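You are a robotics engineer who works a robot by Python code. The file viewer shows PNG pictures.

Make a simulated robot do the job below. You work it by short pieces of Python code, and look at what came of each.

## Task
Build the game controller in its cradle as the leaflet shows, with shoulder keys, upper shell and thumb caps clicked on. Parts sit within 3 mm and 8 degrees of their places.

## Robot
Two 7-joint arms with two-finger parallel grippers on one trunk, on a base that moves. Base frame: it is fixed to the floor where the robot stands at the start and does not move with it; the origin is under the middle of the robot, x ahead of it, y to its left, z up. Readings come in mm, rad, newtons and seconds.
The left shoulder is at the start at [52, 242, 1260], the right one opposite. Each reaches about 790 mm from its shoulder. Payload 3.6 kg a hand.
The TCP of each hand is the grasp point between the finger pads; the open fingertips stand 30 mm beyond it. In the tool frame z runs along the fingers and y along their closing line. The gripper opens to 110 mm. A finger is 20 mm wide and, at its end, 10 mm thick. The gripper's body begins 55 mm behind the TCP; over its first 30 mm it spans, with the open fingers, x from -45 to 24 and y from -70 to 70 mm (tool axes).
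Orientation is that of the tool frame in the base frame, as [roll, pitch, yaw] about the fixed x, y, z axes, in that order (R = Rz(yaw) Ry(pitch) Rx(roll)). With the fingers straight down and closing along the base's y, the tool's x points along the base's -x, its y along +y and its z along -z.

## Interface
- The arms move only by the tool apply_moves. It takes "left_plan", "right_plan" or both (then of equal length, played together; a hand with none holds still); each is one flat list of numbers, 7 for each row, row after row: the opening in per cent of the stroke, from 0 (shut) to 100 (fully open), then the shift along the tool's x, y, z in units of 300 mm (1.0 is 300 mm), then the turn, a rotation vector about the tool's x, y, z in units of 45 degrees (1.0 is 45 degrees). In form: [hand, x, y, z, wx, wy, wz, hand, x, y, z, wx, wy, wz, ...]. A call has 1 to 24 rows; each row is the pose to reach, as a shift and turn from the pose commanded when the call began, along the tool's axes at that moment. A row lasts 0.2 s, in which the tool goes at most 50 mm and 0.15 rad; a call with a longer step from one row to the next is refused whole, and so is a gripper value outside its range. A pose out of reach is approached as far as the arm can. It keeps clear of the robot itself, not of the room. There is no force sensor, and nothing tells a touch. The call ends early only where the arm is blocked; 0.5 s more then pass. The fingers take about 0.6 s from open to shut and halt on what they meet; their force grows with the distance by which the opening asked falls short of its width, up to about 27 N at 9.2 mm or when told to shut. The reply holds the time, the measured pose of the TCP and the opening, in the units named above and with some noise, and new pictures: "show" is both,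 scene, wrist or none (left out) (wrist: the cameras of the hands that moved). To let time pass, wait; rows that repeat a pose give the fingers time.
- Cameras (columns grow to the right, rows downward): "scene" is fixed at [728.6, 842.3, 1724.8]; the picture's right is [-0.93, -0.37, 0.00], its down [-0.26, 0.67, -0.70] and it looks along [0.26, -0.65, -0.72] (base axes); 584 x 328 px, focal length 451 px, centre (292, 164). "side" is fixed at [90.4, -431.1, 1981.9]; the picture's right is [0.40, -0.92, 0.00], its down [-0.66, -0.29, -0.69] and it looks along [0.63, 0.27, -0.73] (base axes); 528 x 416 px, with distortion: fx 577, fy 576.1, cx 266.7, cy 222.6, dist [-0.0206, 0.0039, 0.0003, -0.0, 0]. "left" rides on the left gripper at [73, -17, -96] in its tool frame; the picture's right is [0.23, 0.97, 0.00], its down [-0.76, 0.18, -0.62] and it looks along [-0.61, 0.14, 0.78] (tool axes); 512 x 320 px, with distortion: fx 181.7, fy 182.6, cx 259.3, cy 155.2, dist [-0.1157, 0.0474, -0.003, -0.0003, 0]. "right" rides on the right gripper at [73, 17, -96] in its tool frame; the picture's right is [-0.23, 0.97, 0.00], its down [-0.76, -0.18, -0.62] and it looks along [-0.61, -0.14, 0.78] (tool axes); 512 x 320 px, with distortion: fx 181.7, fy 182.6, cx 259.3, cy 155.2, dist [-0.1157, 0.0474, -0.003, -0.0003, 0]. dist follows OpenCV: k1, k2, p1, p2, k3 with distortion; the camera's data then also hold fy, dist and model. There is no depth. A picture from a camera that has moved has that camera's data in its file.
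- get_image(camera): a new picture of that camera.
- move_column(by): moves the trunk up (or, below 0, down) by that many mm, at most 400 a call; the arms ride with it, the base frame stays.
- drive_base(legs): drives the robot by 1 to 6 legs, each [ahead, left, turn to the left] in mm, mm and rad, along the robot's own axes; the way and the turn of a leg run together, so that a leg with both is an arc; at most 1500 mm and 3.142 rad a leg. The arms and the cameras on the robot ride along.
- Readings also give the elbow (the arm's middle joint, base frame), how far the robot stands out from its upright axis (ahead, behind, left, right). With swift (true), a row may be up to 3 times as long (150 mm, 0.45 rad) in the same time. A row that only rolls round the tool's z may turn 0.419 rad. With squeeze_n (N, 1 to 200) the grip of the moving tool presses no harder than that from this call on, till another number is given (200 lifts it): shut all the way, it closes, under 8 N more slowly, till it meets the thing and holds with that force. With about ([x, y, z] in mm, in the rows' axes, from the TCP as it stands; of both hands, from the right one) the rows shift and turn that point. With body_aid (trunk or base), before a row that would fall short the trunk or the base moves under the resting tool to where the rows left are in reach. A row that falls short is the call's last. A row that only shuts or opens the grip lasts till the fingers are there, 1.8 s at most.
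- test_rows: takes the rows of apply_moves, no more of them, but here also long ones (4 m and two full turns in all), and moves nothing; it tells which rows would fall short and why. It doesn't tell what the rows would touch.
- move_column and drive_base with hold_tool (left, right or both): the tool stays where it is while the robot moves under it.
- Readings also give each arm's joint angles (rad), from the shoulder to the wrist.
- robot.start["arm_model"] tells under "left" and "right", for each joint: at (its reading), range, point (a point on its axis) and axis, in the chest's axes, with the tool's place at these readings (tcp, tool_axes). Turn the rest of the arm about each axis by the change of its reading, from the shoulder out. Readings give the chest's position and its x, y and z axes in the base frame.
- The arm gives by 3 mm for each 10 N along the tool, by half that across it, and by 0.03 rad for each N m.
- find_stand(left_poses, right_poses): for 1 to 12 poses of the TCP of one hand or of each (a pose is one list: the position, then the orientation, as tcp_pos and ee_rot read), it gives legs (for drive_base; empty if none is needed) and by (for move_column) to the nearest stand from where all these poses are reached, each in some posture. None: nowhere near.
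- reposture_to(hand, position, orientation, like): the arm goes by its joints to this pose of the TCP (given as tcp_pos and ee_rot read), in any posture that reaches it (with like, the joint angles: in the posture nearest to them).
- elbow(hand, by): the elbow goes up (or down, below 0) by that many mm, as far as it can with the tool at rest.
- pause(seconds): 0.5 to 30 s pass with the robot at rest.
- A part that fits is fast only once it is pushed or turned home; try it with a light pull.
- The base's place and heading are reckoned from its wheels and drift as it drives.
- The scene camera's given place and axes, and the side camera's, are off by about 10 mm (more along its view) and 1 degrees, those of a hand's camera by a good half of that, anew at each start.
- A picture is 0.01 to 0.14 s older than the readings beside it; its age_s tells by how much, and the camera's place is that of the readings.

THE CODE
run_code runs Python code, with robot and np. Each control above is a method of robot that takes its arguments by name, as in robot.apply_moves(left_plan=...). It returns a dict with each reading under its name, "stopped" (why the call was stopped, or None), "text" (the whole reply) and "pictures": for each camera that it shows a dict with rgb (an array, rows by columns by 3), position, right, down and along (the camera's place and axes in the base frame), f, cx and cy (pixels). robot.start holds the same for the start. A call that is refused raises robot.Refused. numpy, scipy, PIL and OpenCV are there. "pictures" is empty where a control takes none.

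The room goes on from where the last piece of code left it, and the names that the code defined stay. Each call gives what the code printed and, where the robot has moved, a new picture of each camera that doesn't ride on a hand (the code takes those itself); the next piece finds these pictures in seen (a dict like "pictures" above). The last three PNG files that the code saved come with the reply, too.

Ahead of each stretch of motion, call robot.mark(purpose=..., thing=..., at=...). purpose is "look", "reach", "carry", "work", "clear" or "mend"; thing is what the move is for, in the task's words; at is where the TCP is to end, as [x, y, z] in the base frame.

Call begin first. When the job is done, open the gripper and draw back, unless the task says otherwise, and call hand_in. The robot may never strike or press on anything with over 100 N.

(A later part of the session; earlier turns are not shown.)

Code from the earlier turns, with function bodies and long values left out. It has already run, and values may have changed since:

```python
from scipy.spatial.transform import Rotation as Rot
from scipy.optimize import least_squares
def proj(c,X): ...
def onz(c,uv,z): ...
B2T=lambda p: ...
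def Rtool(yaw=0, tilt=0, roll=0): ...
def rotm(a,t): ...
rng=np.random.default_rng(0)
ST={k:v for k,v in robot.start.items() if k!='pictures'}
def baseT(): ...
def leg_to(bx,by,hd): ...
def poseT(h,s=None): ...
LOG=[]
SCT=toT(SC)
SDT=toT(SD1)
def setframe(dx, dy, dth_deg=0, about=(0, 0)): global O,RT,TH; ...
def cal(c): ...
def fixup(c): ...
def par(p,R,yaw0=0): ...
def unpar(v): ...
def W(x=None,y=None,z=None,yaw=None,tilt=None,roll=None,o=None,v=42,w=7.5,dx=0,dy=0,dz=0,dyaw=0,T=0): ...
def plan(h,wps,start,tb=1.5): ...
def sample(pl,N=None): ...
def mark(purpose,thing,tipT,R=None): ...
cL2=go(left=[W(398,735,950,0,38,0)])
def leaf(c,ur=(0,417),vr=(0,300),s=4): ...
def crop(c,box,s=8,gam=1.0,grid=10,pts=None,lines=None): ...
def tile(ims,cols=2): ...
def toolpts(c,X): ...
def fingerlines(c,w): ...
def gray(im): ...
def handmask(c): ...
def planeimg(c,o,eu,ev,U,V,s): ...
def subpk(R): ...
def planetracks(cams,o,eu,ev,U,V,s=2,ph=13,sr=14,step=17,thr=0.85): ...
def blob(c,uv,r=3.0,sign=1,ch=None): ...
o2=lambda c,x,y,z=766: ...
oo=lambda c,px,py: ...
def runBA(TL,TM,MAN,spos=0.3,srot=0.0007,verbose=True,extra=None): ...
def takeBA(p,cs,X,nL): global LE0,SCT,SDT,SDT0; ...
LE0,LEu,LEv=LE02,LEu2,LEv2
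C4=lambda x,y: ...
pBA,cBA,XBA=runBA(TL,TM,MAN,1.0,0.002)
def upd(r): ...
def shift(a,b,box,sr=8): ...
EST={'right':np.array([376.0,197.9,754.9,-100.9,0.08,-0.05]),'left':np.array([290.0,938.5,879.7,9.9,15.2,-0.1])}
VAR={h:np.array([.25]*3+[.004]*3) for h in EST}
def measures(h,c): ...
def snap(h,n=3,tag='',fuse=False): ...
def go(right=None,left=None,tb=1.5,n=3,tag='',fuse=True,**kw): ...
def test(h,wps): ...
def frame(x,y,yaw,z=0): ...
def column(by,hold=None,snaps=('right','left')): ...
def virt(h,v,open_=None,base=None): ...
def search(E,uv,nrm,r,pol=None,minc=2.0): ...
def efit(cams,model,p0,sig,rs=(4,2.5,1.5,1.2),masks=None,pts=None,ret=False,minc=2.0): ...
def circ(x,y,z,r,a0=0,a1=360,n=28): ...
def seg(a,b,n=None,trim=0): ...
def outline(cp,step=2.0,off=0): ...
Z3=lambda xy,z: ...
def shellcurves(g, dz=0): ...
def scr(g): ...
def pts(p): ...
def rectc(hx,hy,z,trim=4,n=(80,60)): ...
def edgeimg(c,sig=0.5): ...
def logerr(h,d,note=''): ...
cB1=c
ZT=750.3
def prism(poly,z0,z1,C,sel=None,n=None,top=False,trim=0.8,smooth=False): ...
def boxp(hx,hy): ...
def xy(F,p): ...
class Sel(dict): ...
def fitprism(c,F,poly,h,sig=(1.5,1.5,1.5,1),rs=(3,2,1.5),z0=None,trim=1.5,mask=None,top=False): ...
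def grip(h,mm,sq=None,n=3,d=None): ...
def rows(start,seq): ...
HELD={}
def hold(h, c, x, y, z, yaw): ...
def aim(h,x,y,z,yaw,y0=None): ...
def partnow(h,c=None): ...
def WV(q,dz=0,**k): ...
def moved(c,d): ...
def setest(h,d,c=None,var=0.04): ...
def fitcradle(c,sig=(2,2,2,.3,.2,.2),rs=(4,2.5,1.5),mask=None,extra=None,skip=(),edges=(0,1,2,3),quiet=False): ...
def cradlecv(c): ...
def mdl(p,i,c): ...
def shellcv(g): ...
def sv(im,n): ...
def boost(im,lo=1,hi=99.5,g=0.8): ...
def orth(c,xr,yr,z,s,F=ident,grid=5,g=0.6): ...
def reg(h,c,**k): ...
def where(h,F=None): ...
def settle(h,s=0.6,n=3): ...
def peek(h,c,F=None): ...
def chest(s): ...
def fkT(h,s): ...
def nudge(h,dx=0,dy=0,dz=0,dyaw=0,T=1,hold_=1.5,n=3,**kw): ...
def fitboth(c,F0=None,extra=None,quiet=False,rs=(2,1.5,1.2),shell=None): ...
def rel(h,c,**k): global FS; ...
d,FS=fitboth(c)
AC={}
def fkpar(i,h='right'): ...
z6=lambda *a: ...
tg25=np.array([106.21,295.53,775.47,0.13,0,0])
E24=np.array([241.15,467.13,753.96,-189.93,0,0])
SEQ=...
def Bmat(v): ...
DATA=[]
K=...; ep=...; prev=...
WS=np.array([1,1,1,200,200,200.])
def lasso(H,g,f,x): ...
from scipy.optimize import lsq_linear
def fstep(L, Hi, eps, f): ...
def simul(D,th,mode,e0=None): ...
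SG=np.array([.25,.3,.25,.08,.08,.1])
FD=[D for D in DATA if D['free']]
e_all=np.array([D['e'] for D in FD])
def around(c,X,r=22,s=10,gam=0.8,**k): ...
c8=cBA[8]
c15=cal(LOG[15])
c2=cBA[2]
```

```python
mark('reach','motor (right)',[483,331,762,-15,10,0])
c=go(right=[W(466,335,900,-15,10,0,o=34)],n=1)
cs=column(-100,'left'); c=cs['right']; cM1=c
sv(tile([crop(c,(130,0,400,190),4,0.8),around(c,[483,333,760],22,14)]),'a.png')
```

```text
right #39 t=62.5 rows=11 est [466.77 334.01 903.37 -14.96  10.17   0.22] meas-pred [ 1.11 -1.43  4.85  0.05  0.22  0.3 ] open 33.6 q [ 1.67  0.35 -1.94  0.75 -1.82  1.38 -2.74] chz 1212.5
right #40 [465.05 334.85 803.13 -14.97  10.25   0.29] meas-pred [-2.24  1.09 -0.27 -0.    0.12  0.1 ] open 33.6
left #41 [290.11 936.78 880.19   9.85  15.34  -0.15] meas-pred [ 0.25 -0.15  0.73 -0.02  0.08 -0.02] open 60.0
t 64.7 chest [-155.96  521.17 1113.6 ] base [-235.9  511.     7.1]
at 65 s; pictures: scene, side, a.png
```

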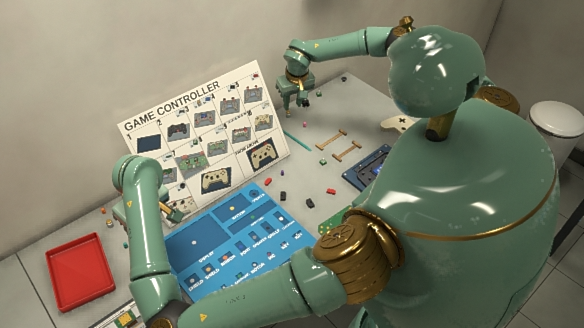

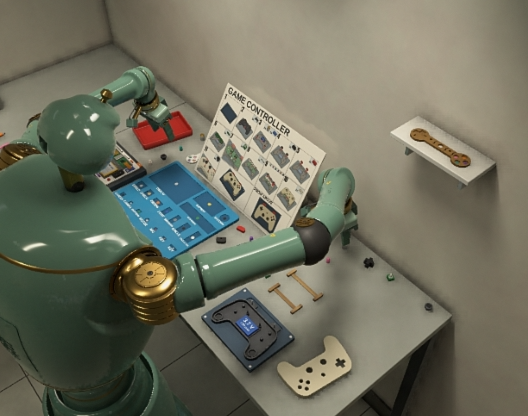

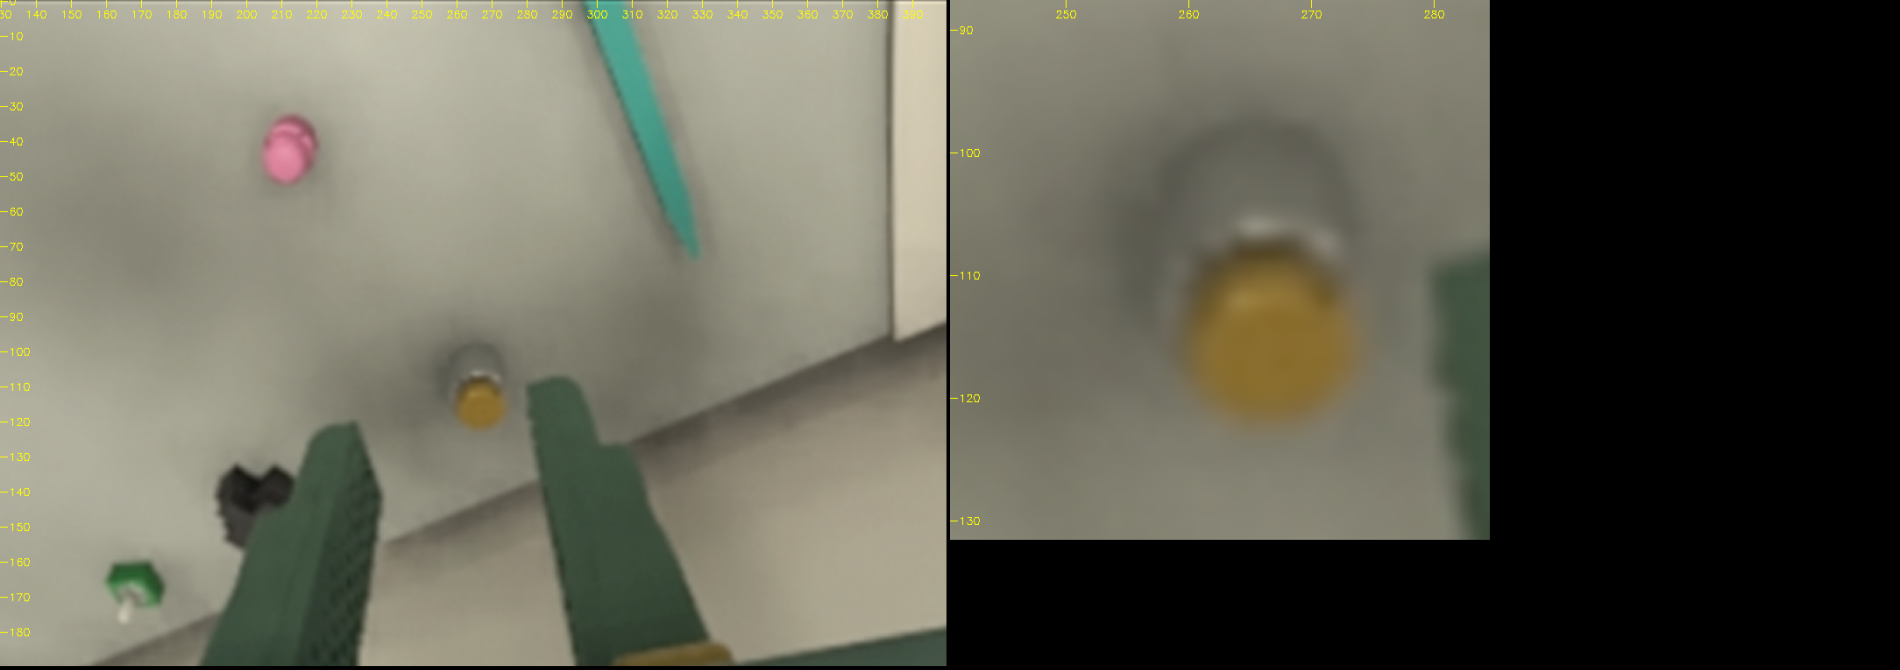

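```python
def cyl(x,y,r,z0,z1,C,parts='bst',n=14,pol=0,r1=None):
    # b: near bottom arc, s: sides, t: far top arc, n: near top arc
    d=np.array(C[:2])-[x,y]; L=np.linalg.norm(d); a=np.degrees(np.arctan2(d[1],d[0])); h=np.degrees(np.arccos(min(r/L,0.99))); cv=[]; r1=r if r1 is None else r1
    if 'b' in parts: cv.append((circ(x,y,z0,r,a-h+8,a+h-8,n),pol))
    if 't' in parts: cv.append((circ(x,y,z1,r1,a+h,a-h+360,n),pol))
    if 'n' in parts: cv.append((circ(x,y,z1,r1,a-h+15,a+h-15,n),0))
    if 's' in parts:
        u=lambda t,r_,z:(x+r_*np.cos(np.radians(t)),y+r_*np.sin(np.radians(t)),z)
        cv+=[(seg(u(a+h,r,z0),u(a+h,r1,z1),8,0.3),pol),(seg(u(a-h,r1,z1),u(a-h,r,z0),8,0.3),pol)]
    return cv
views=[cM1,c15,c2,SDT,SCT]
def mdl(p,i,c):
    c=moved(c,p[9+3*i:12+3*i]); C=c['position']
    return c,cyl(p[0],p[1],p[2],ZT,ZT+p[3],C,'bs',pol=1)+cyl(p[0]+p[4],p[1]+p[5],p[6],ZT+p[3]+p[8],ZT+p[7],C,'bt')
p=efit(views,mdl,np.r_[484,333,7.8,17,0,0,6.5,22,0.5,np.zeros(15)],np.r_[2,2,.5,3,1,1,.5,3,.5,[.8]*3,[.5]*12],rs=(2.5,2,1.5),minc=1); print(p[:9],efit.sd[:9],p[9:],efit.info); pM=p.copy()
sv(tile([around(views[i],[484,333,762],r,int(450/2/r),lines=efit.lines[i]) for i,r in enumerate((18,18,12,10))],4),'a.png')
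```

```text
[482.9  334.79   7.9   15.04   0.24  -0.41   6.32  20.65   0.45] [0.33 0.27 0.08 0.59 0.29 0.15 0.18 0.49 0.49] [ 0.05  1.24 -0.3   0.43 -1.08 -0.    0.26  0.1   0.24 -0.29 -0.01 -0.21 -0.34  0.39 -0.61] n=260 med=0.17px
at 65 s; pictures: a.png
```

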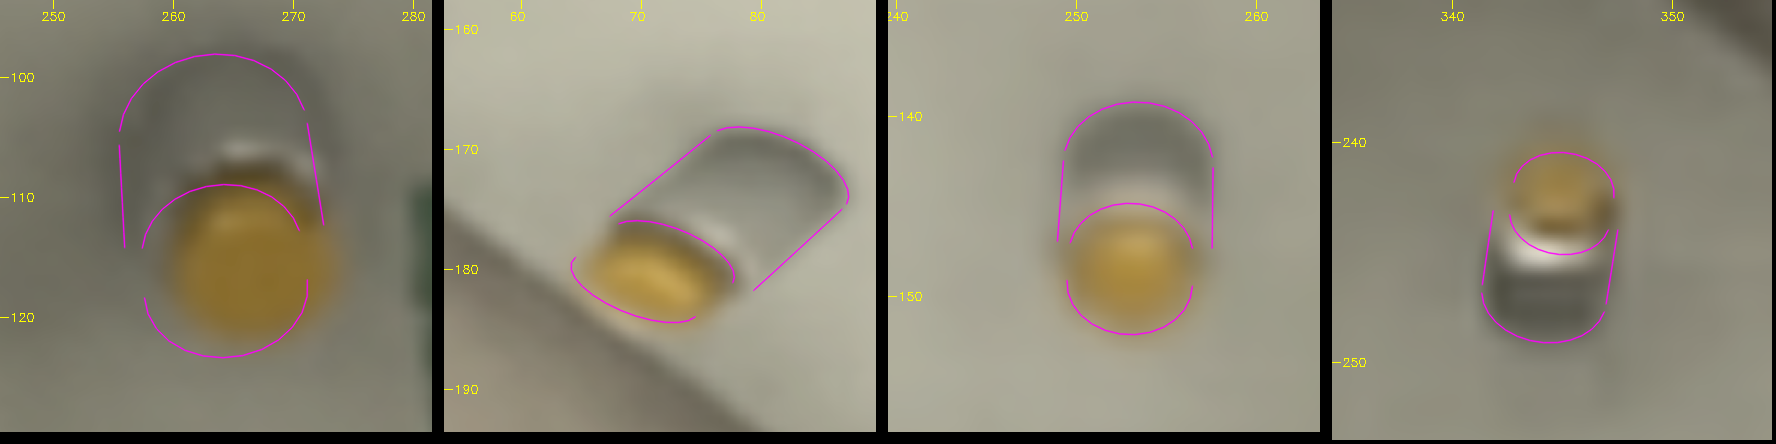

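```python
g=onz(cM1,(266.6,115.9),ZT+20.6); b=onz(cM1,(265.0,97.5),ZT); u=(g[:2]-cM1['position'][:2]); u/=np.linalg.norm(u); print(g,b[:2]+u*8)
m=(g[:2]+b[:2]+u*8)/2
c=go(right=[W(m[0]-2,m[1]+0.5,780,-15,10,0,o=30,v=22),W(m[0],m[1],764,v=10),W(z=760.3,v=3.5)],fuse=False); cM2=c
ln=[proj(c,x) for x,_ in cyl(m[0],m[1],7.9,ZT,ZT+14.5,c['position'],'bs')+cyl(m[0],m[1],6.4,ZT+15,ZT+20.6,c['position'],'tn')]
sv(crop(c,(220,95,300,165),10,0.7,lines=ln),'a.png')
```

```text
[482.37 335.86 770.9 ] [483.78 335.96]
right #42 t=66.6 rows=6 est [483.08 335.91 760.3  -15.    10.     0.  ] meas-pred [ 0.39 -0.84  1.67  0.01  0.3   0.06] open 29.9 q [ 1.71  0.39 -1.96  0.85 -1.84  1.28 -2.62] chz 1113.6
at 67 s; pictures: scene, side, a.png
```

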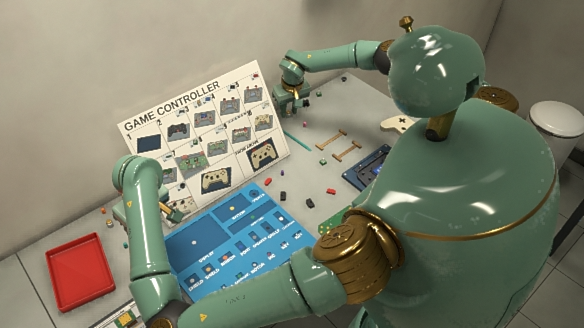

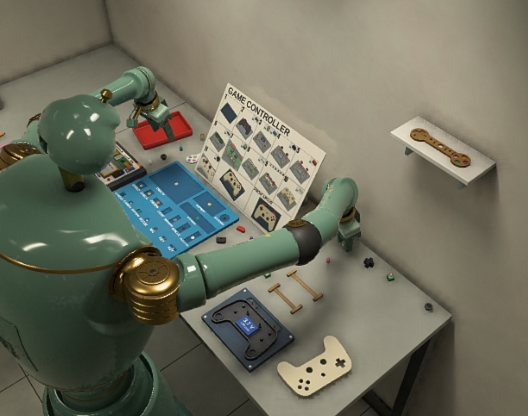

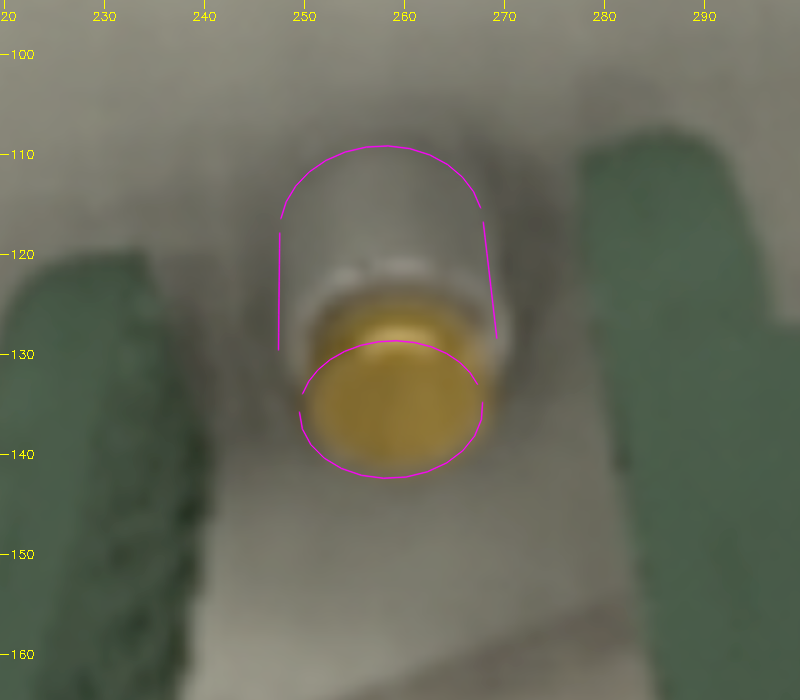

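```python
setest('right',[0,-0.5,1.3,0,0.2],c,0.2)
c=grip('right',0,12,d=[0.1,0.5,-1.6]); cM3=c
ln=[proj(c,x) for x,_ in cyl(m[0],m[1],7.9,ZT,ZT+14.5,c['position'],'bs')+cyl(m[0],m[1],6.4,ZT+15,ZT+20.6,c['position'],'tn')]
sv(crop(c,(220,95,300,165),10,0.7,lines=ln),'a.png')
```

```text
right #43 t=68.0 grip -> 14.8 meas-pred [-0.01  0.09 -0.06  0.01  0.07 -0.04]
at 68 s; pictures: scene, side, a.png
```

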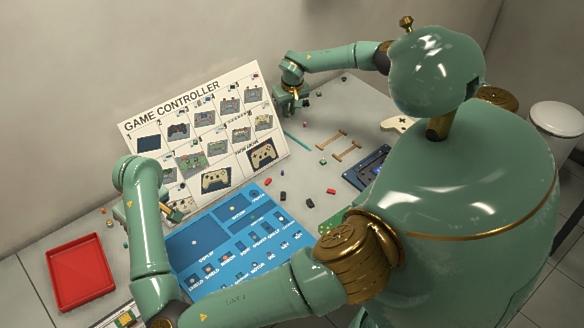

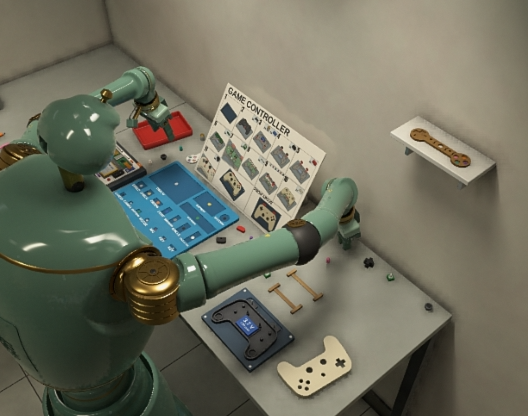

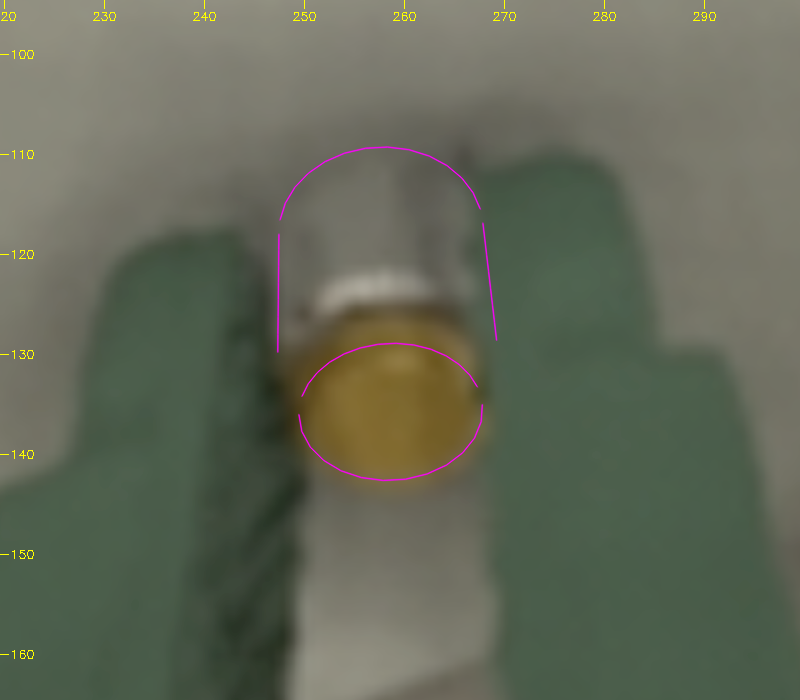

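```python
ty=cM3['R'][:,1]
hold('right',cM3,m[0]-0.45*ty[0]+0.3,m[1]-0.45*ty[1],ZT,0)
mark('carry','motor (right)',[69,229,772,-45,10,0])
c=go(right=[W(dx=-4,z=790,v=25),W(200,255,822,-45,10.2,0)]); cA=c
d,FS=(np.zeros(6),FS)
def drive(bx,by,hd,hold=None):
    kw={'hold_tool':hold} if hold else {}
    r=upd(robot.drive_base(legs=[leg_to(bx,by,hd)],**kw)); out={}
    for h in EST:
        VAR[h]=VAR[h]+1e4; c=snap(h,3,fuse=True); out[h]=c; print(h,'#%d'%c['id'],np.round(EST[h],2),'moved',np.round(c['dev'],2),'open',ST[h+'_opening'],np.round(ST[h+'_joint angles'],2))
    print('t',ST['clock'],'chest',B2T(ST['chest position']),'base',np.round(baseT(),1)); return out
cLb=snap('left',3)
cs=drive(-236,470,-28,'both')
sv(tile([crop(cA,(0,0,512,230),2,0.7,0),crop(cs['right'],(0,0,512,230),2,0.7,0),crop(cLb,(0,0,512,230),2,0.7,0),crop(cs['left'],(0,0,512,230),2,0.7,0)]),'a.png')
```

```text
held [ 1.53 -0.4   9.58]
right #44 t=70.4 rows=10 est [198.85 254.65 823.19 -44.92  10.09   0.  ] meas-pred [-1.63 -0.5   1.68  0.12 -0.15  0.  ] open 14.7 q [ 2.07  1.16 -2.15  2.35 -2.37  1.61 -1.5 ] chz 1113.6
right #46 [197.71 256.89 823.13 -45.08  10.15  -0.15] moved [-1.14  2.24 -0.06 -0.17  0.06 -0.15] open 14.7 [ 1.9   0.1  -1.9   1.68 -2.13  1.55 -1.69]
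left #47 [287.51 938.09 879.99  10.39  15.25  -0.09] moved [-2.6   1.32 -0.2   0.53 -0.09  0.06] open 60.0 [ 0.9   2.28 -1.35  1.92  2.1  -0.79  0.5 ]
t 76.0 chest [-164.69  433.14 1110.1 ] base [-236.6  471.2  -27.7]
at 76 s; pictures: scene, side, a.png
```

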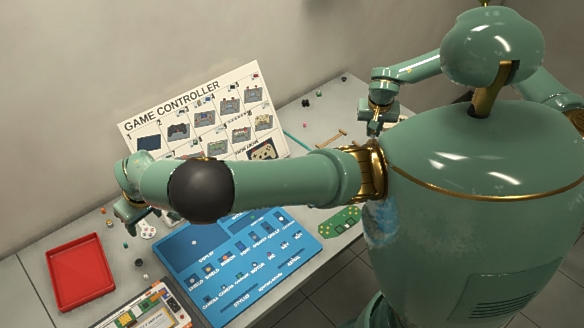

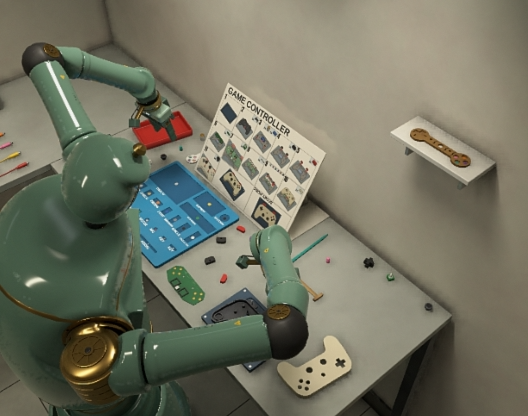

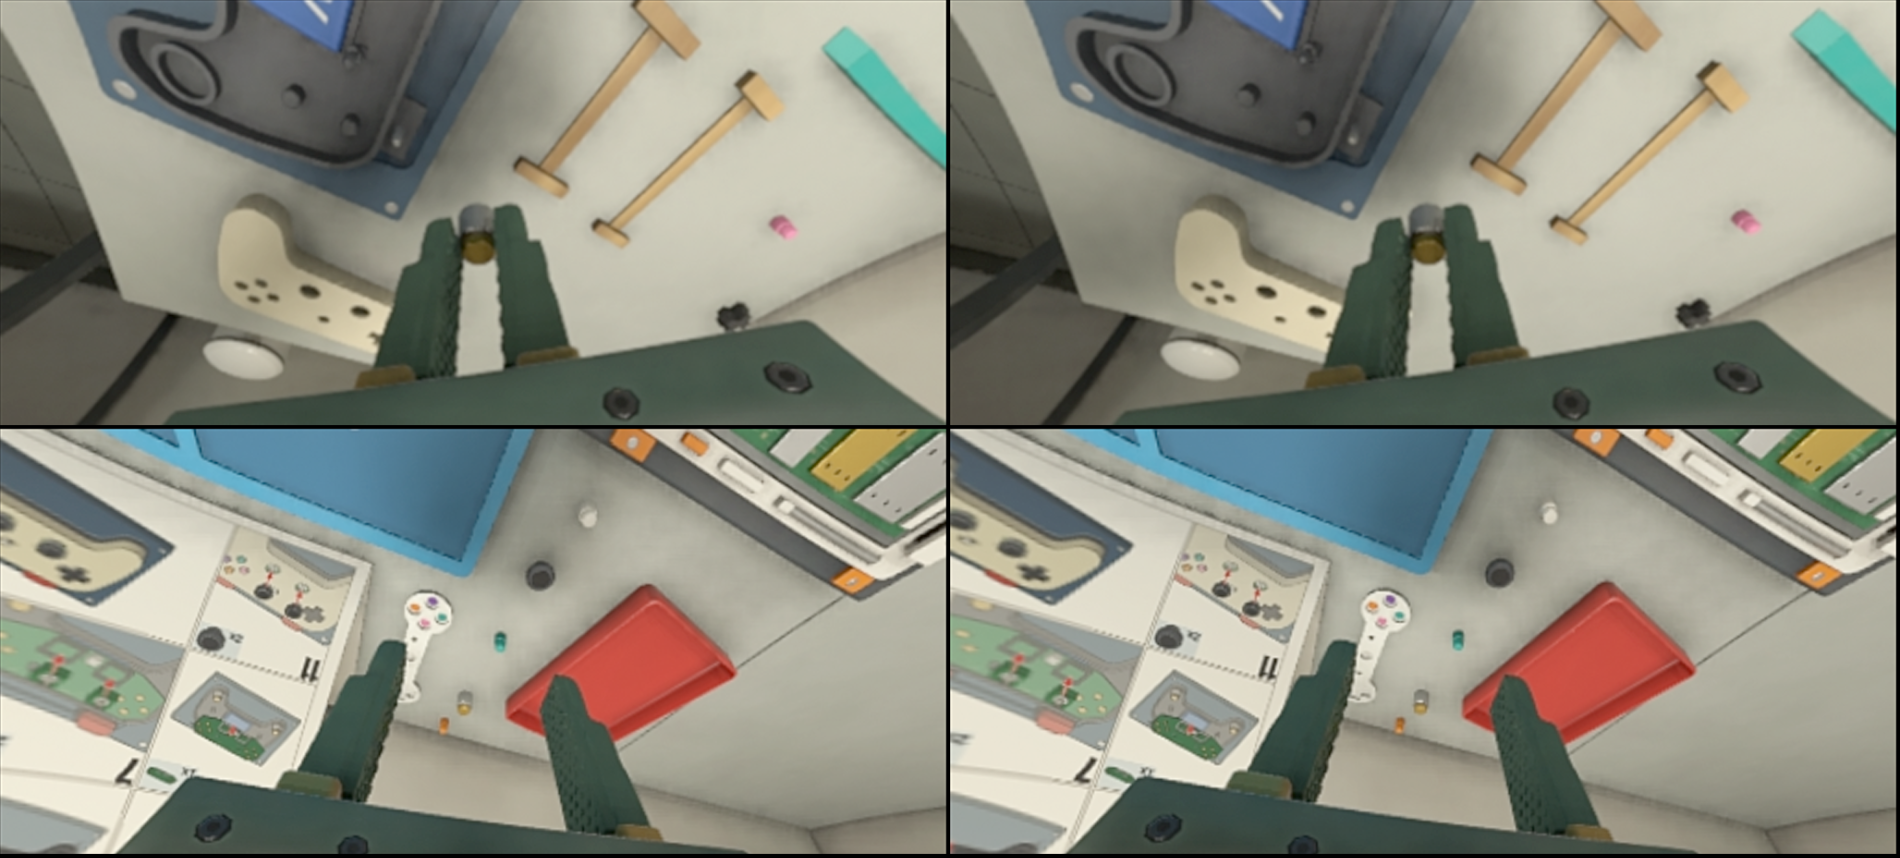

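```python
def regpair(a,b,pts,sr=14,ph=9,sig=(10,10,1,1,.1,.1)):
    # move camera b so that the points pts (3D, as seen in a) fall where they are found in b
    X=[];U=[]
    for x in pts:
        u=proj(a,x)[0]; ui=np.round(u).astype(int); w=proj(b,x)[0]
        if ui[0]<ph or ui[1]<ph or ui[0]>511-ph: continue
        s,v=shift(a,b,(ui[0]-ph,ui[1]-ph,ui[0]+ph+1,ui[1]+ph+1),sr)
        if v>0.85: X.append(x); U.append(u+s)
    X=np.array(X);U=np.array(U)
    so=least_squares(lambda d:np.r_[((proj(moved(b,d),X)-U)/0.25).ravel(),d/np.array(sig)],np.zeros(6),loss='soft_l1'); print('pair',so.x,len(X),np.median(np.abs(so.fun[:-6]))*.25); return so.x
pl=[[252,977,757],[300,970,757],[366,972,757],[452,972,760],[366,908,753],[320,922,760],[275,1045,770],[335+3,858,754],[225,968,770]]+[LE0+LEu*u+LEv*v for u,v in((30,50),(60,45),(70,85),(45,130),(130,45),(100,120))]
dL=regpair(cLb,cs['left'],np.array(pl,float))
cR=cs['right']; d0=fitcradle(cR,sig=(8,8,1,1,.1,.1),rs=(12,8,4,2)); cR2_=moved(cR,d0); d1,FS=fitboth(cR2_); dR=d0+d1
print(fitboth(cA)[0],dR)
```

```text
pair [ 7.18 -6.05  0.52 -0.79 -0.06 -0.08] 15 0.07955827825787765
cradle fit [-2.48 -4.59 -1.38 -0.69  0.08  0.08] sd [0.11 0.19 0.22 0.05 0.08 0.09] n=176 med=0.10px screws [0, 1]
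err [ 0.01  0.02  0.02  0.01 -0.01  0.  ] shell in cradle [ 8.66 -0.31] -0.1 sd [0.07 0.07 0.06] n=493 med=0.16px
err [-1.56  0.85 -0.49  0.08 -0.03  0.06] shell in cradle [ 8.69 -0.24] -0.08 sd [0.07 0.07 0.06] n=500 med=0.16px
[-1.56  0.85 -0.49  0.08 -0.03  0.06] [-2.47 -4.57 -1.36 -0.69  0.07  0.08]
at 76 s; pictures: none, as the robot has not moved
```

```python
def refrm(c0,t,th):
    # truth = Rz(th)(est-c0)+c0+t
    setframe(-t[0],-t[1],-th,about=(c0[0]+t[0],c0[1]+t[1])); Rz=rotm([0,0,1],np.radians(th)); c0=np.array([c0[0],c0[1],0]); t=np.array([t[0],t[1],0])
    for h in EST: EST[h][:3]=Rz@(EST[h][:3]-c0)+c0+t; EST[h][3]+=th
e_=EST['right']+dR; refrm(EST['right'][:2].copy(),(-2.3,-4.7),-0.78); print(EST['right'],e_,poseT('right')[0],EST['left'],poseT('left')[0],baseT())
EST['right']=e_; VAR['right'][:3]=0.05
# the motor in the hand, against the plain table
cH=cal(LOG[46]); o_,Rh=HELD['right']
def heldcv(c,h,fn):
    # curves of the held part: fn(C) in the part's frame -> table frame
    o=c['p']+c['R']@HELD[h][0]; R=c['R']@HELD[h][1]; return [(x@R.T+o,s) for x,s in fn(R.T@(c['position']-o))]
def motorcv(C,q=(0,0,0,7.8,6.4,20.6)): return [(x+[0,0,q[2]],s) for x,s in cyl(q[0],q[1],q[3],0,14.5,C,'b',pol=1)+cyl(q[0],q[1],q[4],15,q[5],C,'t',pol=1)]
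one=[np.ones((320,512),np.uint8)]
q=efit([cH],lambda q,i,c:(c,heldcv(c,'right',lambda C:motorcv(C,q))),[0,0,0,7.8,6.4,20.6],[1,1,0,.2,.3,1],masks=one,rs=(2,1.5)); print(q,efit.sd,efit.info)
sv(crop(cH,(230,100,290,155),11,0.7,lines=efit.lines[0]),'a.png')
```

```text
[195.41 252.19 823.13 -45.86  10.15  -0.15] [195.24 252.31 821.77 -45.77  10.22  -0.07] [192.41 256.3  852.1 ] [294.47 932.11 879.99   9.61  15.25  -0.09] [286.24 930.46 909.2 ] (np.float64(-235.96988363567166), np.float64(472.3611249762626), np.float64(-28.526652553045945))
[ 0.12  0.27  0.    7.8   6.09 20.75] [0.2  0.12 0.   0.16 0.22 0.35] n=25 med=0.07px
at 76 s; pictures: a.png
```

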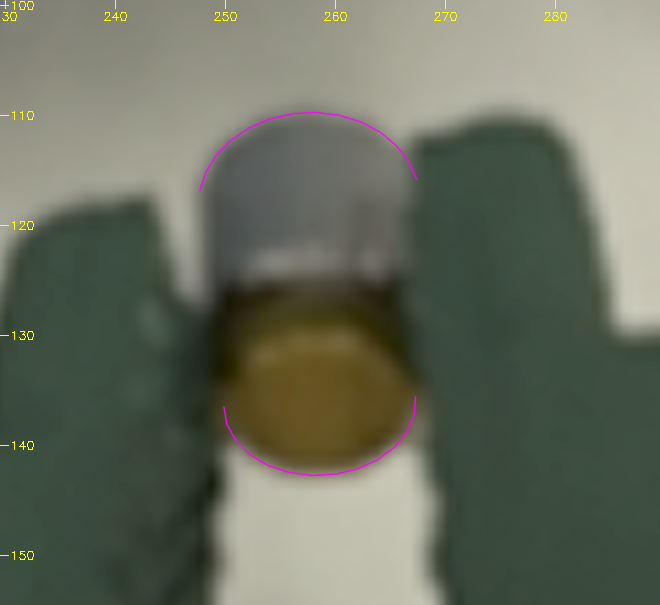

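```python
HELD['right']=(o_+Rh@np.array([q[0],q[1],0]),Rh)
def aimv(h,x,y,z,yaw=None,tilt=None,roll=None):
    # fingertip pose that puts the held part's origin at x,y,z with the given tool angles
    v=EST[h].copy()
    for k,a in zip((3,4,5),(yaw,tilt,roll)):
        if a is not None: v[k]=a
    R=Rtool(*v[3:]); v[:3]=np.array([x,y,z])-R@HELD[h][0]+30*R[:,2]; return v
t=FS([-47.03,-66.83,0]); tg=aimv('right',t[0],t[1],762,-45,10.2,0); print(tg)
c=go(right=[WV(tg,32,v=35),WV(tg,13,v=14),WV(tg,8,v=4)],fuse=False); d,q=rel('right',c)
sv(crop(c,(150,40,400,200),5,0.6),'a.png')
```

```text
[ 69.48 228.75 771.7  -45.    10.2    0.  ]
right #48 t=78.0 rows=8 est [ 69.48 228.75 779.7  -45.    10.2    0.  ] meas-pred [-0.24 -0.48  0.86 -0.17 -0.11  0.03] open 14.7 q [ 1.87  0.32 -2.04  2.19 -2.38  1.52 -1.35] chz 1110.1
err [ 0.   -0.77 -0.37 -0.11 -0.   -0.02] shell in cradle [ 8.21 -0.62] -0.14 sd [0.08 0.14 0.06] n=384 med=0.12px
   part in shell [-46.54 -67.31 769.63] ypr [-30.39   0.01  -0.02]
at 78 s; pictures: scene, side, a.png
```

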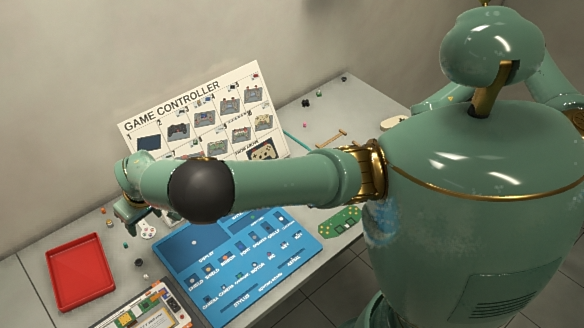

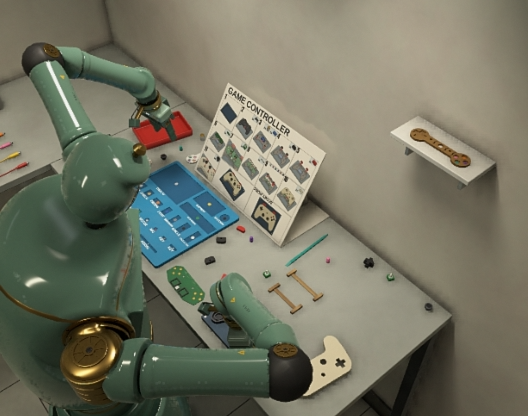

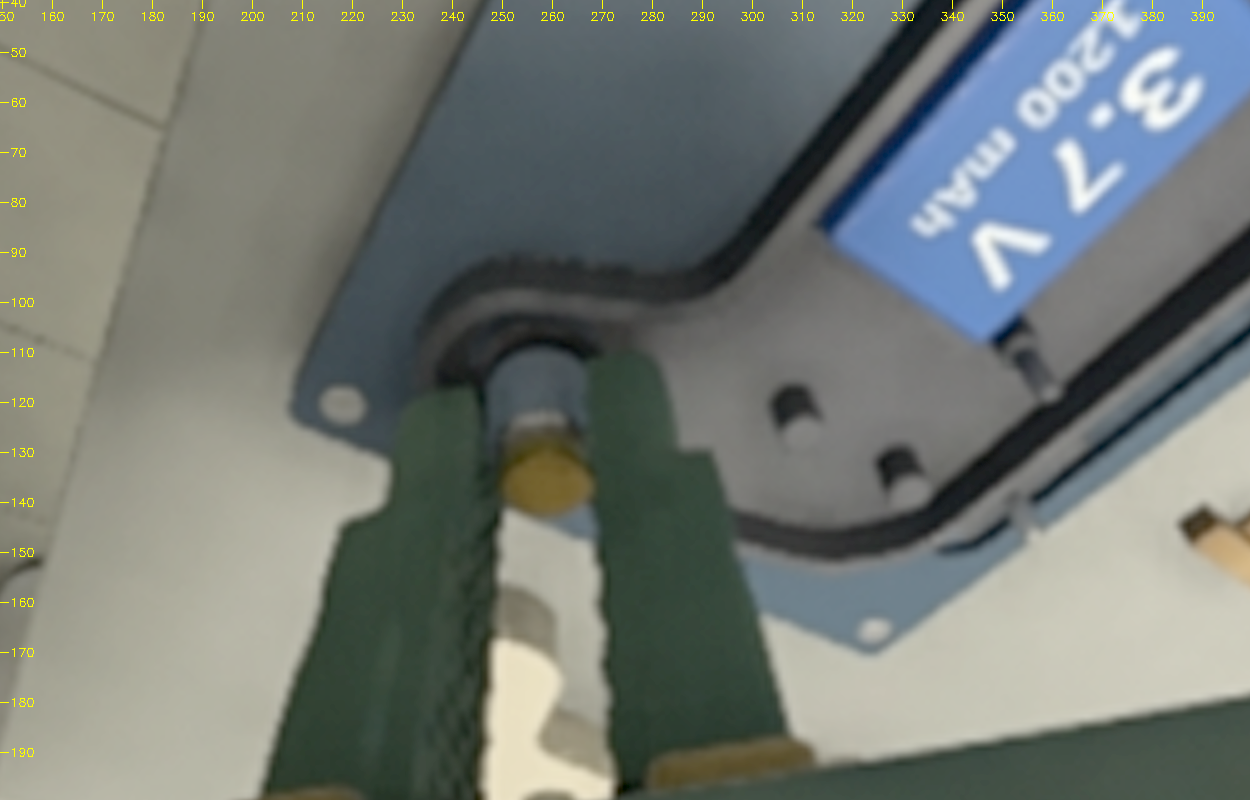

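```python
c=go(right=[W(dx=-0.2,dy=0.55,dz=-0.8,T=1),W(dz=-4.3,T=2.2),W(T=1)],tb=0.5,fuse=False); d,q=rel('right',c); print(shift(LOG[48],c,(250,118,268,142),4))
```

```text
right #49 t=79.0 rows=5 est [ 69.28 229.3  774.6  -45.    10.2    0.  ] meas-pred [ 0.44  0.03  1.18 -0.16 -0.12  0.05] open 14.7 q [ 1.86  0.31 -2.04  2.18 -2.39  1.52 -1.34] chz 1110.1
err [ 0.49 -0.65 -0.37 -0.07  0.03  0.02] shell in cradle [ 8.13 -0.38] -0.18 sd [0.08 0.15 0.06] n=348 med=0.11px
   part in shell [-46.11 -66.92 764.53] ypr [-30.31  -0.03   0.01]
(array([-0.15, -0.25], dtype=float32), 0.9347120523452759)
at 79 s; pictures: scene, side
```

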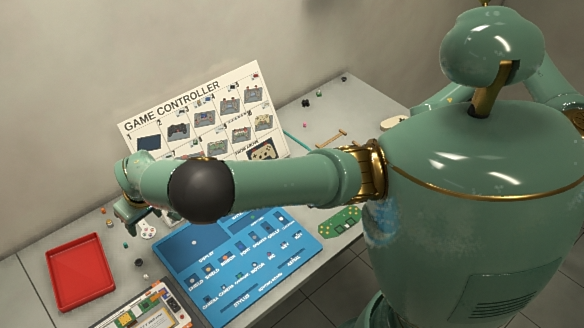

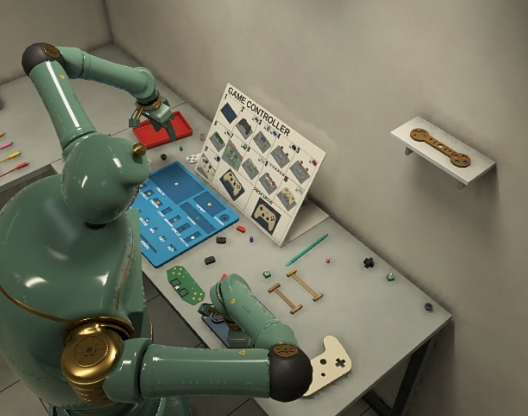

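```python
setest('right',d)
mark('clear','motor (right)',[66,232,815,-45,10,0])
c=go(right=[W(dx=-0.4,dz=-0.8,T=1),W(o=26,T=2),W(dx=-3,dy=3,z=815,v=22)],tb=0.7); d,FS=fitboth(c); c=setest('right',d,c)
t=FS([-47.03,-66.83,0])
ln=[proj(c,x) for x,_ in cyl(t[0],t[1],6.2,777,782.6,c['position'],'tn')]
sv(around(c,[t[0],t[1],772],30,10,0.6,lines=ln),'a.png')
test('right',[W(90,70,850,15,15,0,o=20)]); test('left',[W(440,970,800,10,10,0,o=34),W(452,972,760)])
```

```text
right #50 t=80.7 rows=6 est [ 66.26 231.71 815.11 -45.11  10.18   0.03] meas-pred [-0.82  0.47  0.86 -0.11 -0.13  0.02] open 26.1 q [ 1.94  0.33 -1.98  2.24 -2.3   1.56 -1.36] chz 1110.1
err [-0.66  0.45  0.22  0.03 -0.06 -0.07] shell in cradle [ 8.23 -0.08] -0.45 sd [0.07 0.12 0.06] n=426 med=0.11px
right 10 every row is in reach
left 7 every row is in reach
at 81 s; pictures: scene, side, a.png
```

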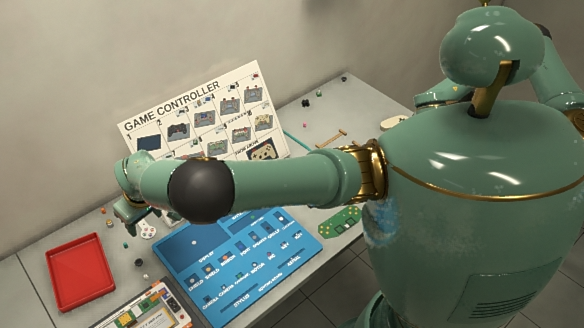

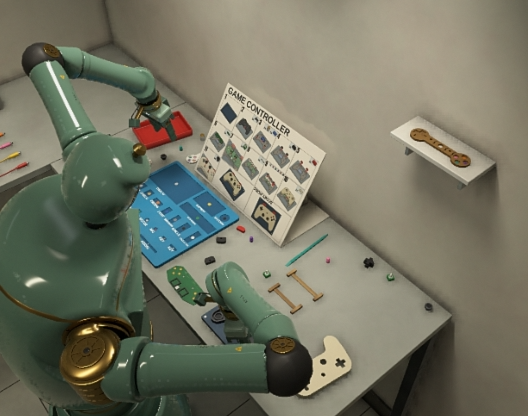

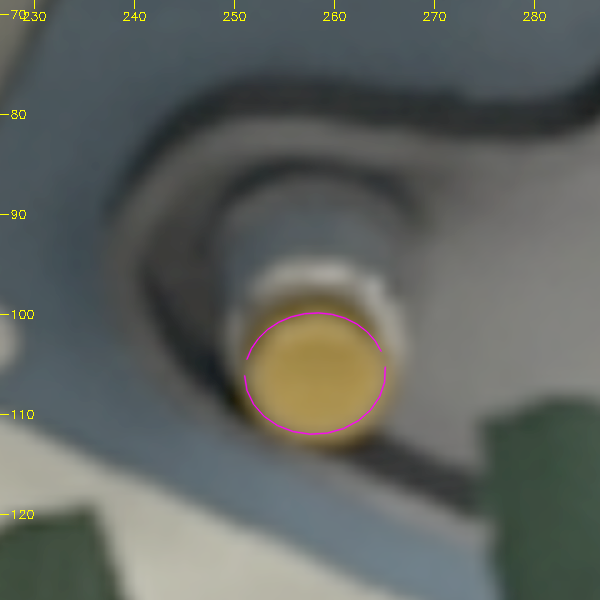

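```python
mark('reach','motor (left)',[452,972,760,10,10,0])
cR,c=go(right=[W(90,70,850,15,15,0,o=20)],left=[W(440,970,806,10,10,0,o=32),W(z=798,v=8)]); cM4=c
sv(tile([crop(cR,(0,0,512,230),2,0.7,0),crop(c,(0,0,512,230),2,0.7,0),around(c,[452,972,762],25,10)]),'a.png')
```

```text
right #51 t=83.4 rows=10 est [ 90.1   69.23 849.72  15.08  15.05  -0.03] meas-pred [ 0.16 -1.25 -0.46  0.11  0.07 -0.04] open 19.9 q [ 2.2   0.88 -2.22  2.14 -1.94  1.08 -2.97] chz 1110.1
left #52 t=83.4 rows=10 est [439.57 970.32 797.91   9.9   10.11   0.  ] meas-pred [-0.72  0.54 -0.16 -0.16  0.17  0.  ] open 32.1 q [ 0.82  1.62 -1.04  1.04  2.17 -1.22  0.39] chz 1110.1
at 83 s; pictures: scene, side, a.png
```

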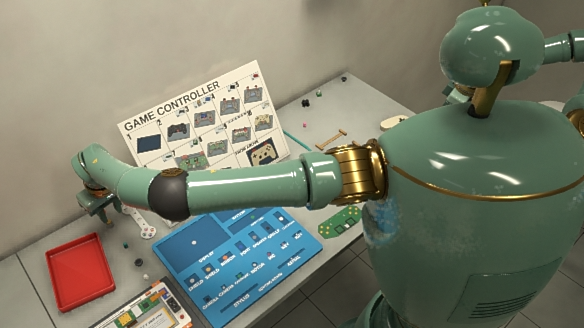

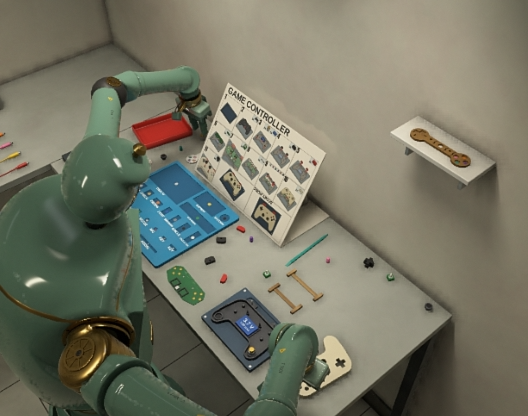

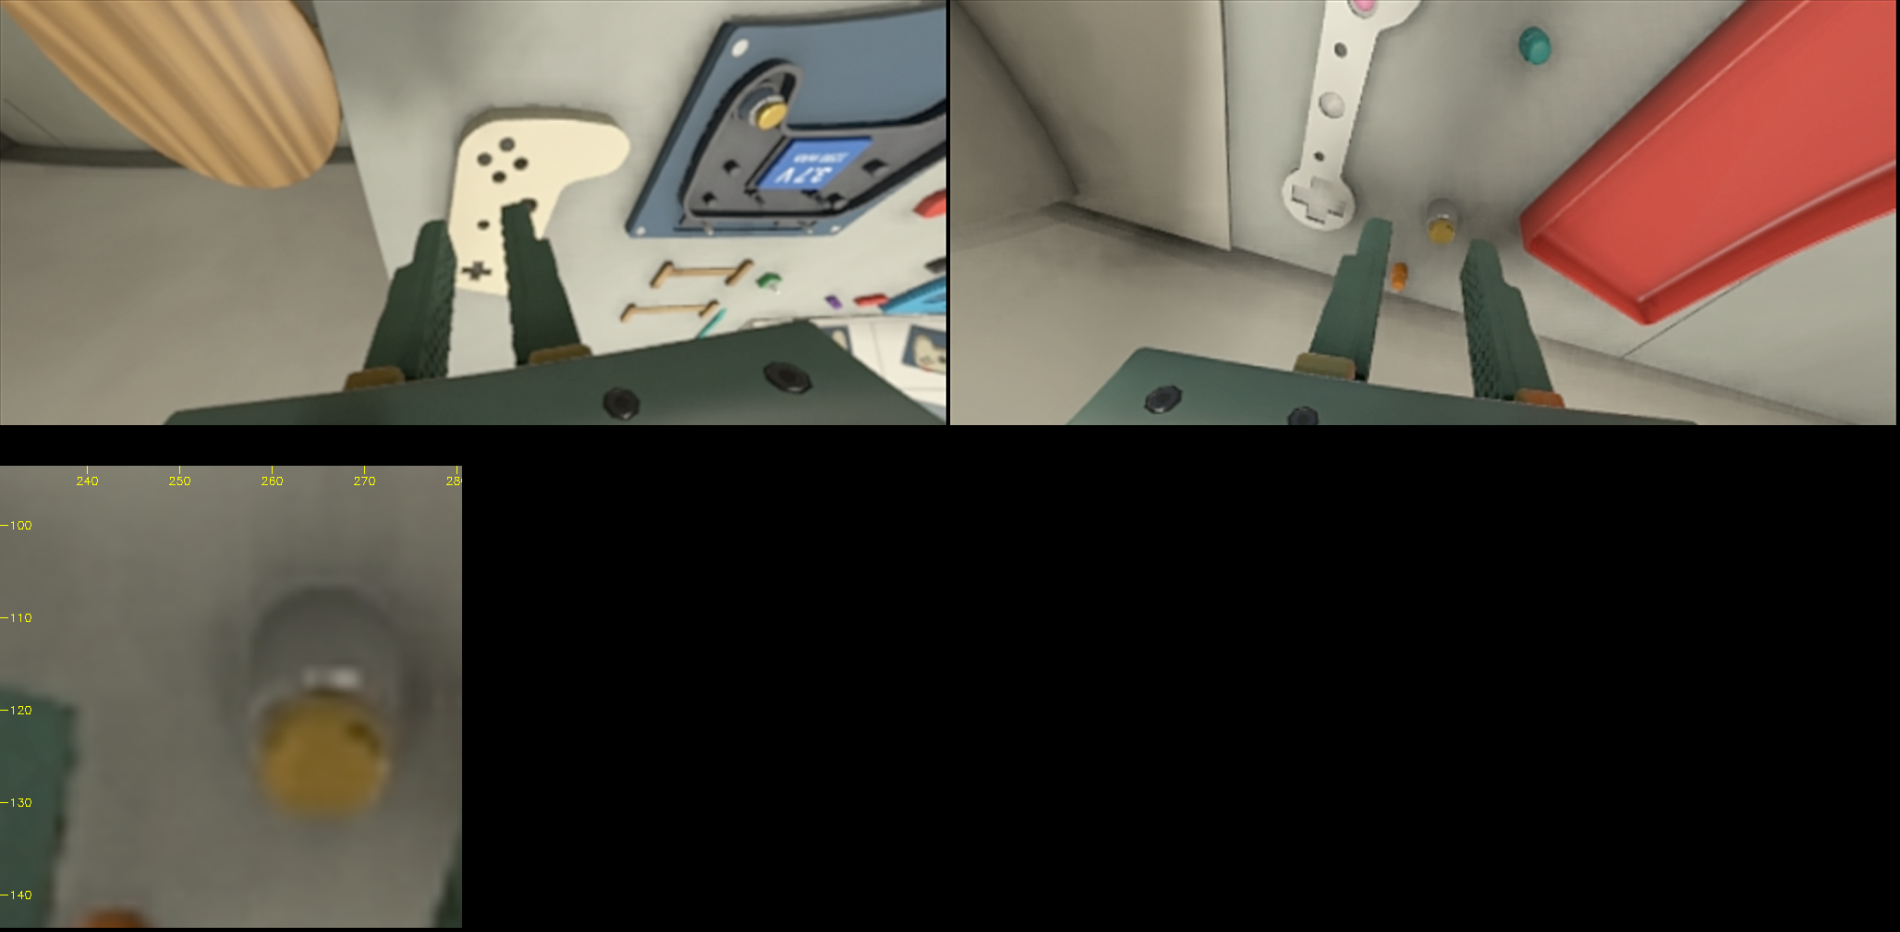

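```python
def fitpart(c,fn,x,y,yaw=0,sig=(3,3,0,0),rs=(3.5,2,1.5),z=None,mask=None,minc=1.5):
    # fn(C in part frame) -> curves in the part frame; returns x,y,z,yaw of the part
    z=ZT if z is None else z; p0=np.array([x,y,z,yaw]); C0=frame(x,y,yaw,z).inv(c['position']); cv=fn(C0)
    q=efit([c],lambda q,i,c:(c,[(frame(q[0],q[1],q[3],q[2])(a),s) for a,s in cv]),p0,sig,rs=rs,masks=None if mask is None else [mask],minc=minc)
    print('part',q,'sd',efit.sd,efit.info); return q
motor=lambda C: cyl(0,0,7.7,0,14.5,C,'b',pol=1)+cyl(0,0,6.15,15,20.7,C,'t',pol=1,n=20)
g=onz(cM4,(265.4,125.6),ZT+20.7); print(g)
m=fitpart(cM4,motor,g[0],g[1],mask=one[0])
c=go(left=[W(m[0]-2,m[1],780,10,10,0,o=28,v=22),W(m[0],m[1],765,v=10),W(z=761,v=3.5)],fuse=True)
m2=fitpart(c,motor,m[0],m[1],mask=one[0]); print(m2[:2]-EST['left'][:2])
sv(around(c,[m[0],m[1],762],30,7,lines=efit.lines[0]),'a.png')
```

```text
[449.1  980.09 771.  ]
part [449.87 980.03 750.3    0.  ] sd [0.12 0.11 0.   0.  ] n=34 med=0.13px
left #53 t=85.0 rows=6 est [449.93 980.19 760.74  10.08   9.94  -0.  ] meas-pred [ 0.13  0.43 -0.67  0.21 -0.16 -0.01] open 28.7 q [ 0.82  1.49 -1.02  0.83  2.16 -1.22  0.29] chz 1110.1
part [450.12 979.46 750.3    0.  ] sd [0.21 0.17 0.   0.  ] n=26 med=0.41px
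[ 0.19 -0.73]
at 85 s; pictures: scene, side, a.png
```

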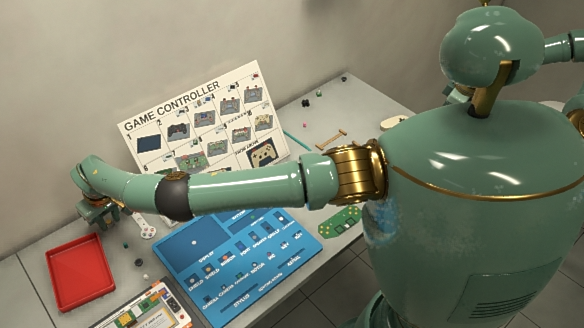

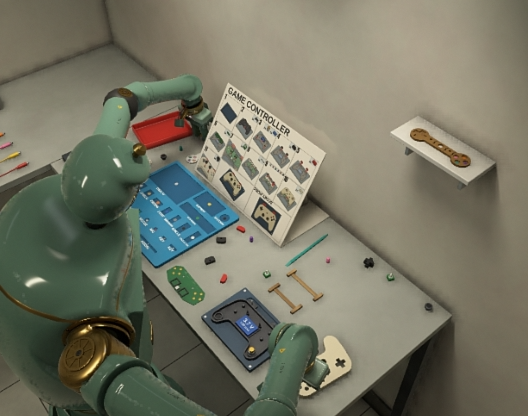

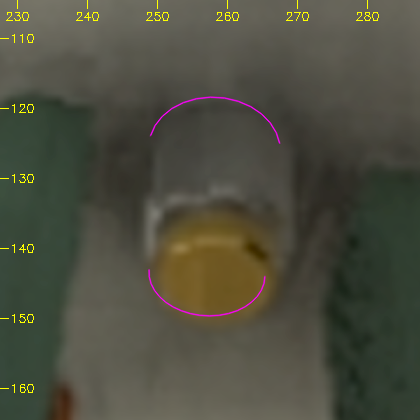

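```python
c=grip('left',0,12,d=[0,-0.3,-0.7]); hold('left',c,m[0],m[1]-0.3,ZT,0)
t=FS([-47.03,66.83,0])
for yw in(-40,-60,-80):
    tg=aimv('left',t[0],t[1],762,yw,10,0)
    test('left',[W(dx=-4,z=800,v=25),W(290,880,830,0,10,0),W(230,560,830,-30),WV(tg,35),WV(tg,0)])
```

```text
left #54 t=86.2 grip -> 15.0 meas-pred [ 0.04  0.3   0.43  0.17 -0.14  0.05]
held [ 1.76 -0.15  9.58]
left 23 left hand would fall short: row 15, 16, 17, 18, 19, 20, 21, 22, 23 (row 15: joint 4 at its end (1 is at the shoulder); short by 31.0 mm and 0.052 rad; another posture of the arm reaches the last pose; with body_aid the robot looks for a place from which the rows are in reach)
left 23 left hand would fall short: row 15, 16, 17, 18, 19, 20, 21, 22, 23 (row 15: joint 4 at its end (1 is at the shoulder); short by 31.0 mm and 0.052 rad; another posture of the arm reaches the last pose; with body_aid the robot looks for a place from which the rows are in reach)
left 23 left hand would fall short: row 15, 16, 17, 18, 19, 20, 21, 22, 23 (row 15: joint 4 at its end (1 is at the shoulder); short by 40.0 mm and 0.087 rad; another posture of the arm reaches the last pose; with body_aid the robot looks for a place from which the rows are in reach)
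at 86 s; pictures: scene, side
```

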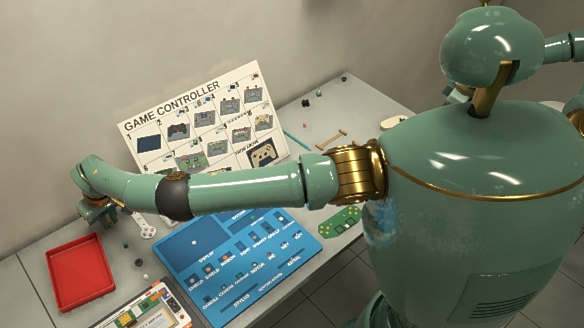

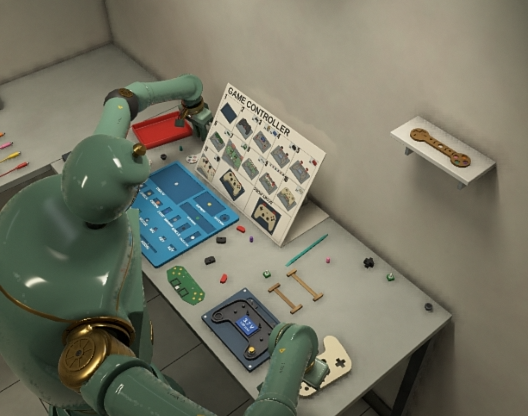

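```python
mark('carry','motor (left)',[69,363,772,-50,10,0])
c=go(left=[W(dx=-4,z=800,v=25),W(280,850,820,0,10,0)],n=1)
cs=column(130,'both'); cH=cs['left']
q=efit([cH],lambda q,i,c:(c,heldcv(c,'left',lambda C:motorcv(C,q))),[0,0,0,7.7,6.15,20.7],[1,1,0,.1,.15,.4],masks=one,rs=(2,1.5)); print(q,efit.sd,efit.info)
sv(crop(cH,(230,105,290,160),7,0.7,lines=efit.lines[0]),'a.png')
tg=aimv('left',t[0],t[1],762,-50,10,0)
test('left',[W(200,560,825,-30),WV(tg,35),WV(tg,0)])
```

```text
left #55 t=88.4 rows=9 est [280.4  850.34 820.15   0.13  10.    -0.06] meas-pred [ 0.73  0.61  0.28  0.22 -0.01 -0.11] open 15.0 q [ 0.73  2.15 -1.27  2.08  1.85 -0.71  0.71] chz 1109.6
right #56 [ 90.61  69.15 849.07  15.13  15.05   0.  ] meas-pred [ 0.66 -0.11 -0.84  0.07 -0.    0.04] open 19.9
left #57 [281.79 850.96 818.96   0.16  10.    -0.13] meas-pred [ 1.83  0.81 -1.57  0.05  0.   -0.1 ] open 15.0
t 91.0 chest [-201.85  454.25 1241.9 ] base [-236.   472.4  -28.5]
[-0.27 -0.38  0.    7.71  6.09 20.64] [0.24 0.15 0.   0.09 0.14 0.26] n=21 med=0.15px
left 16 every row is in reach
at 91 s; pictures: scene, side, a.png
```

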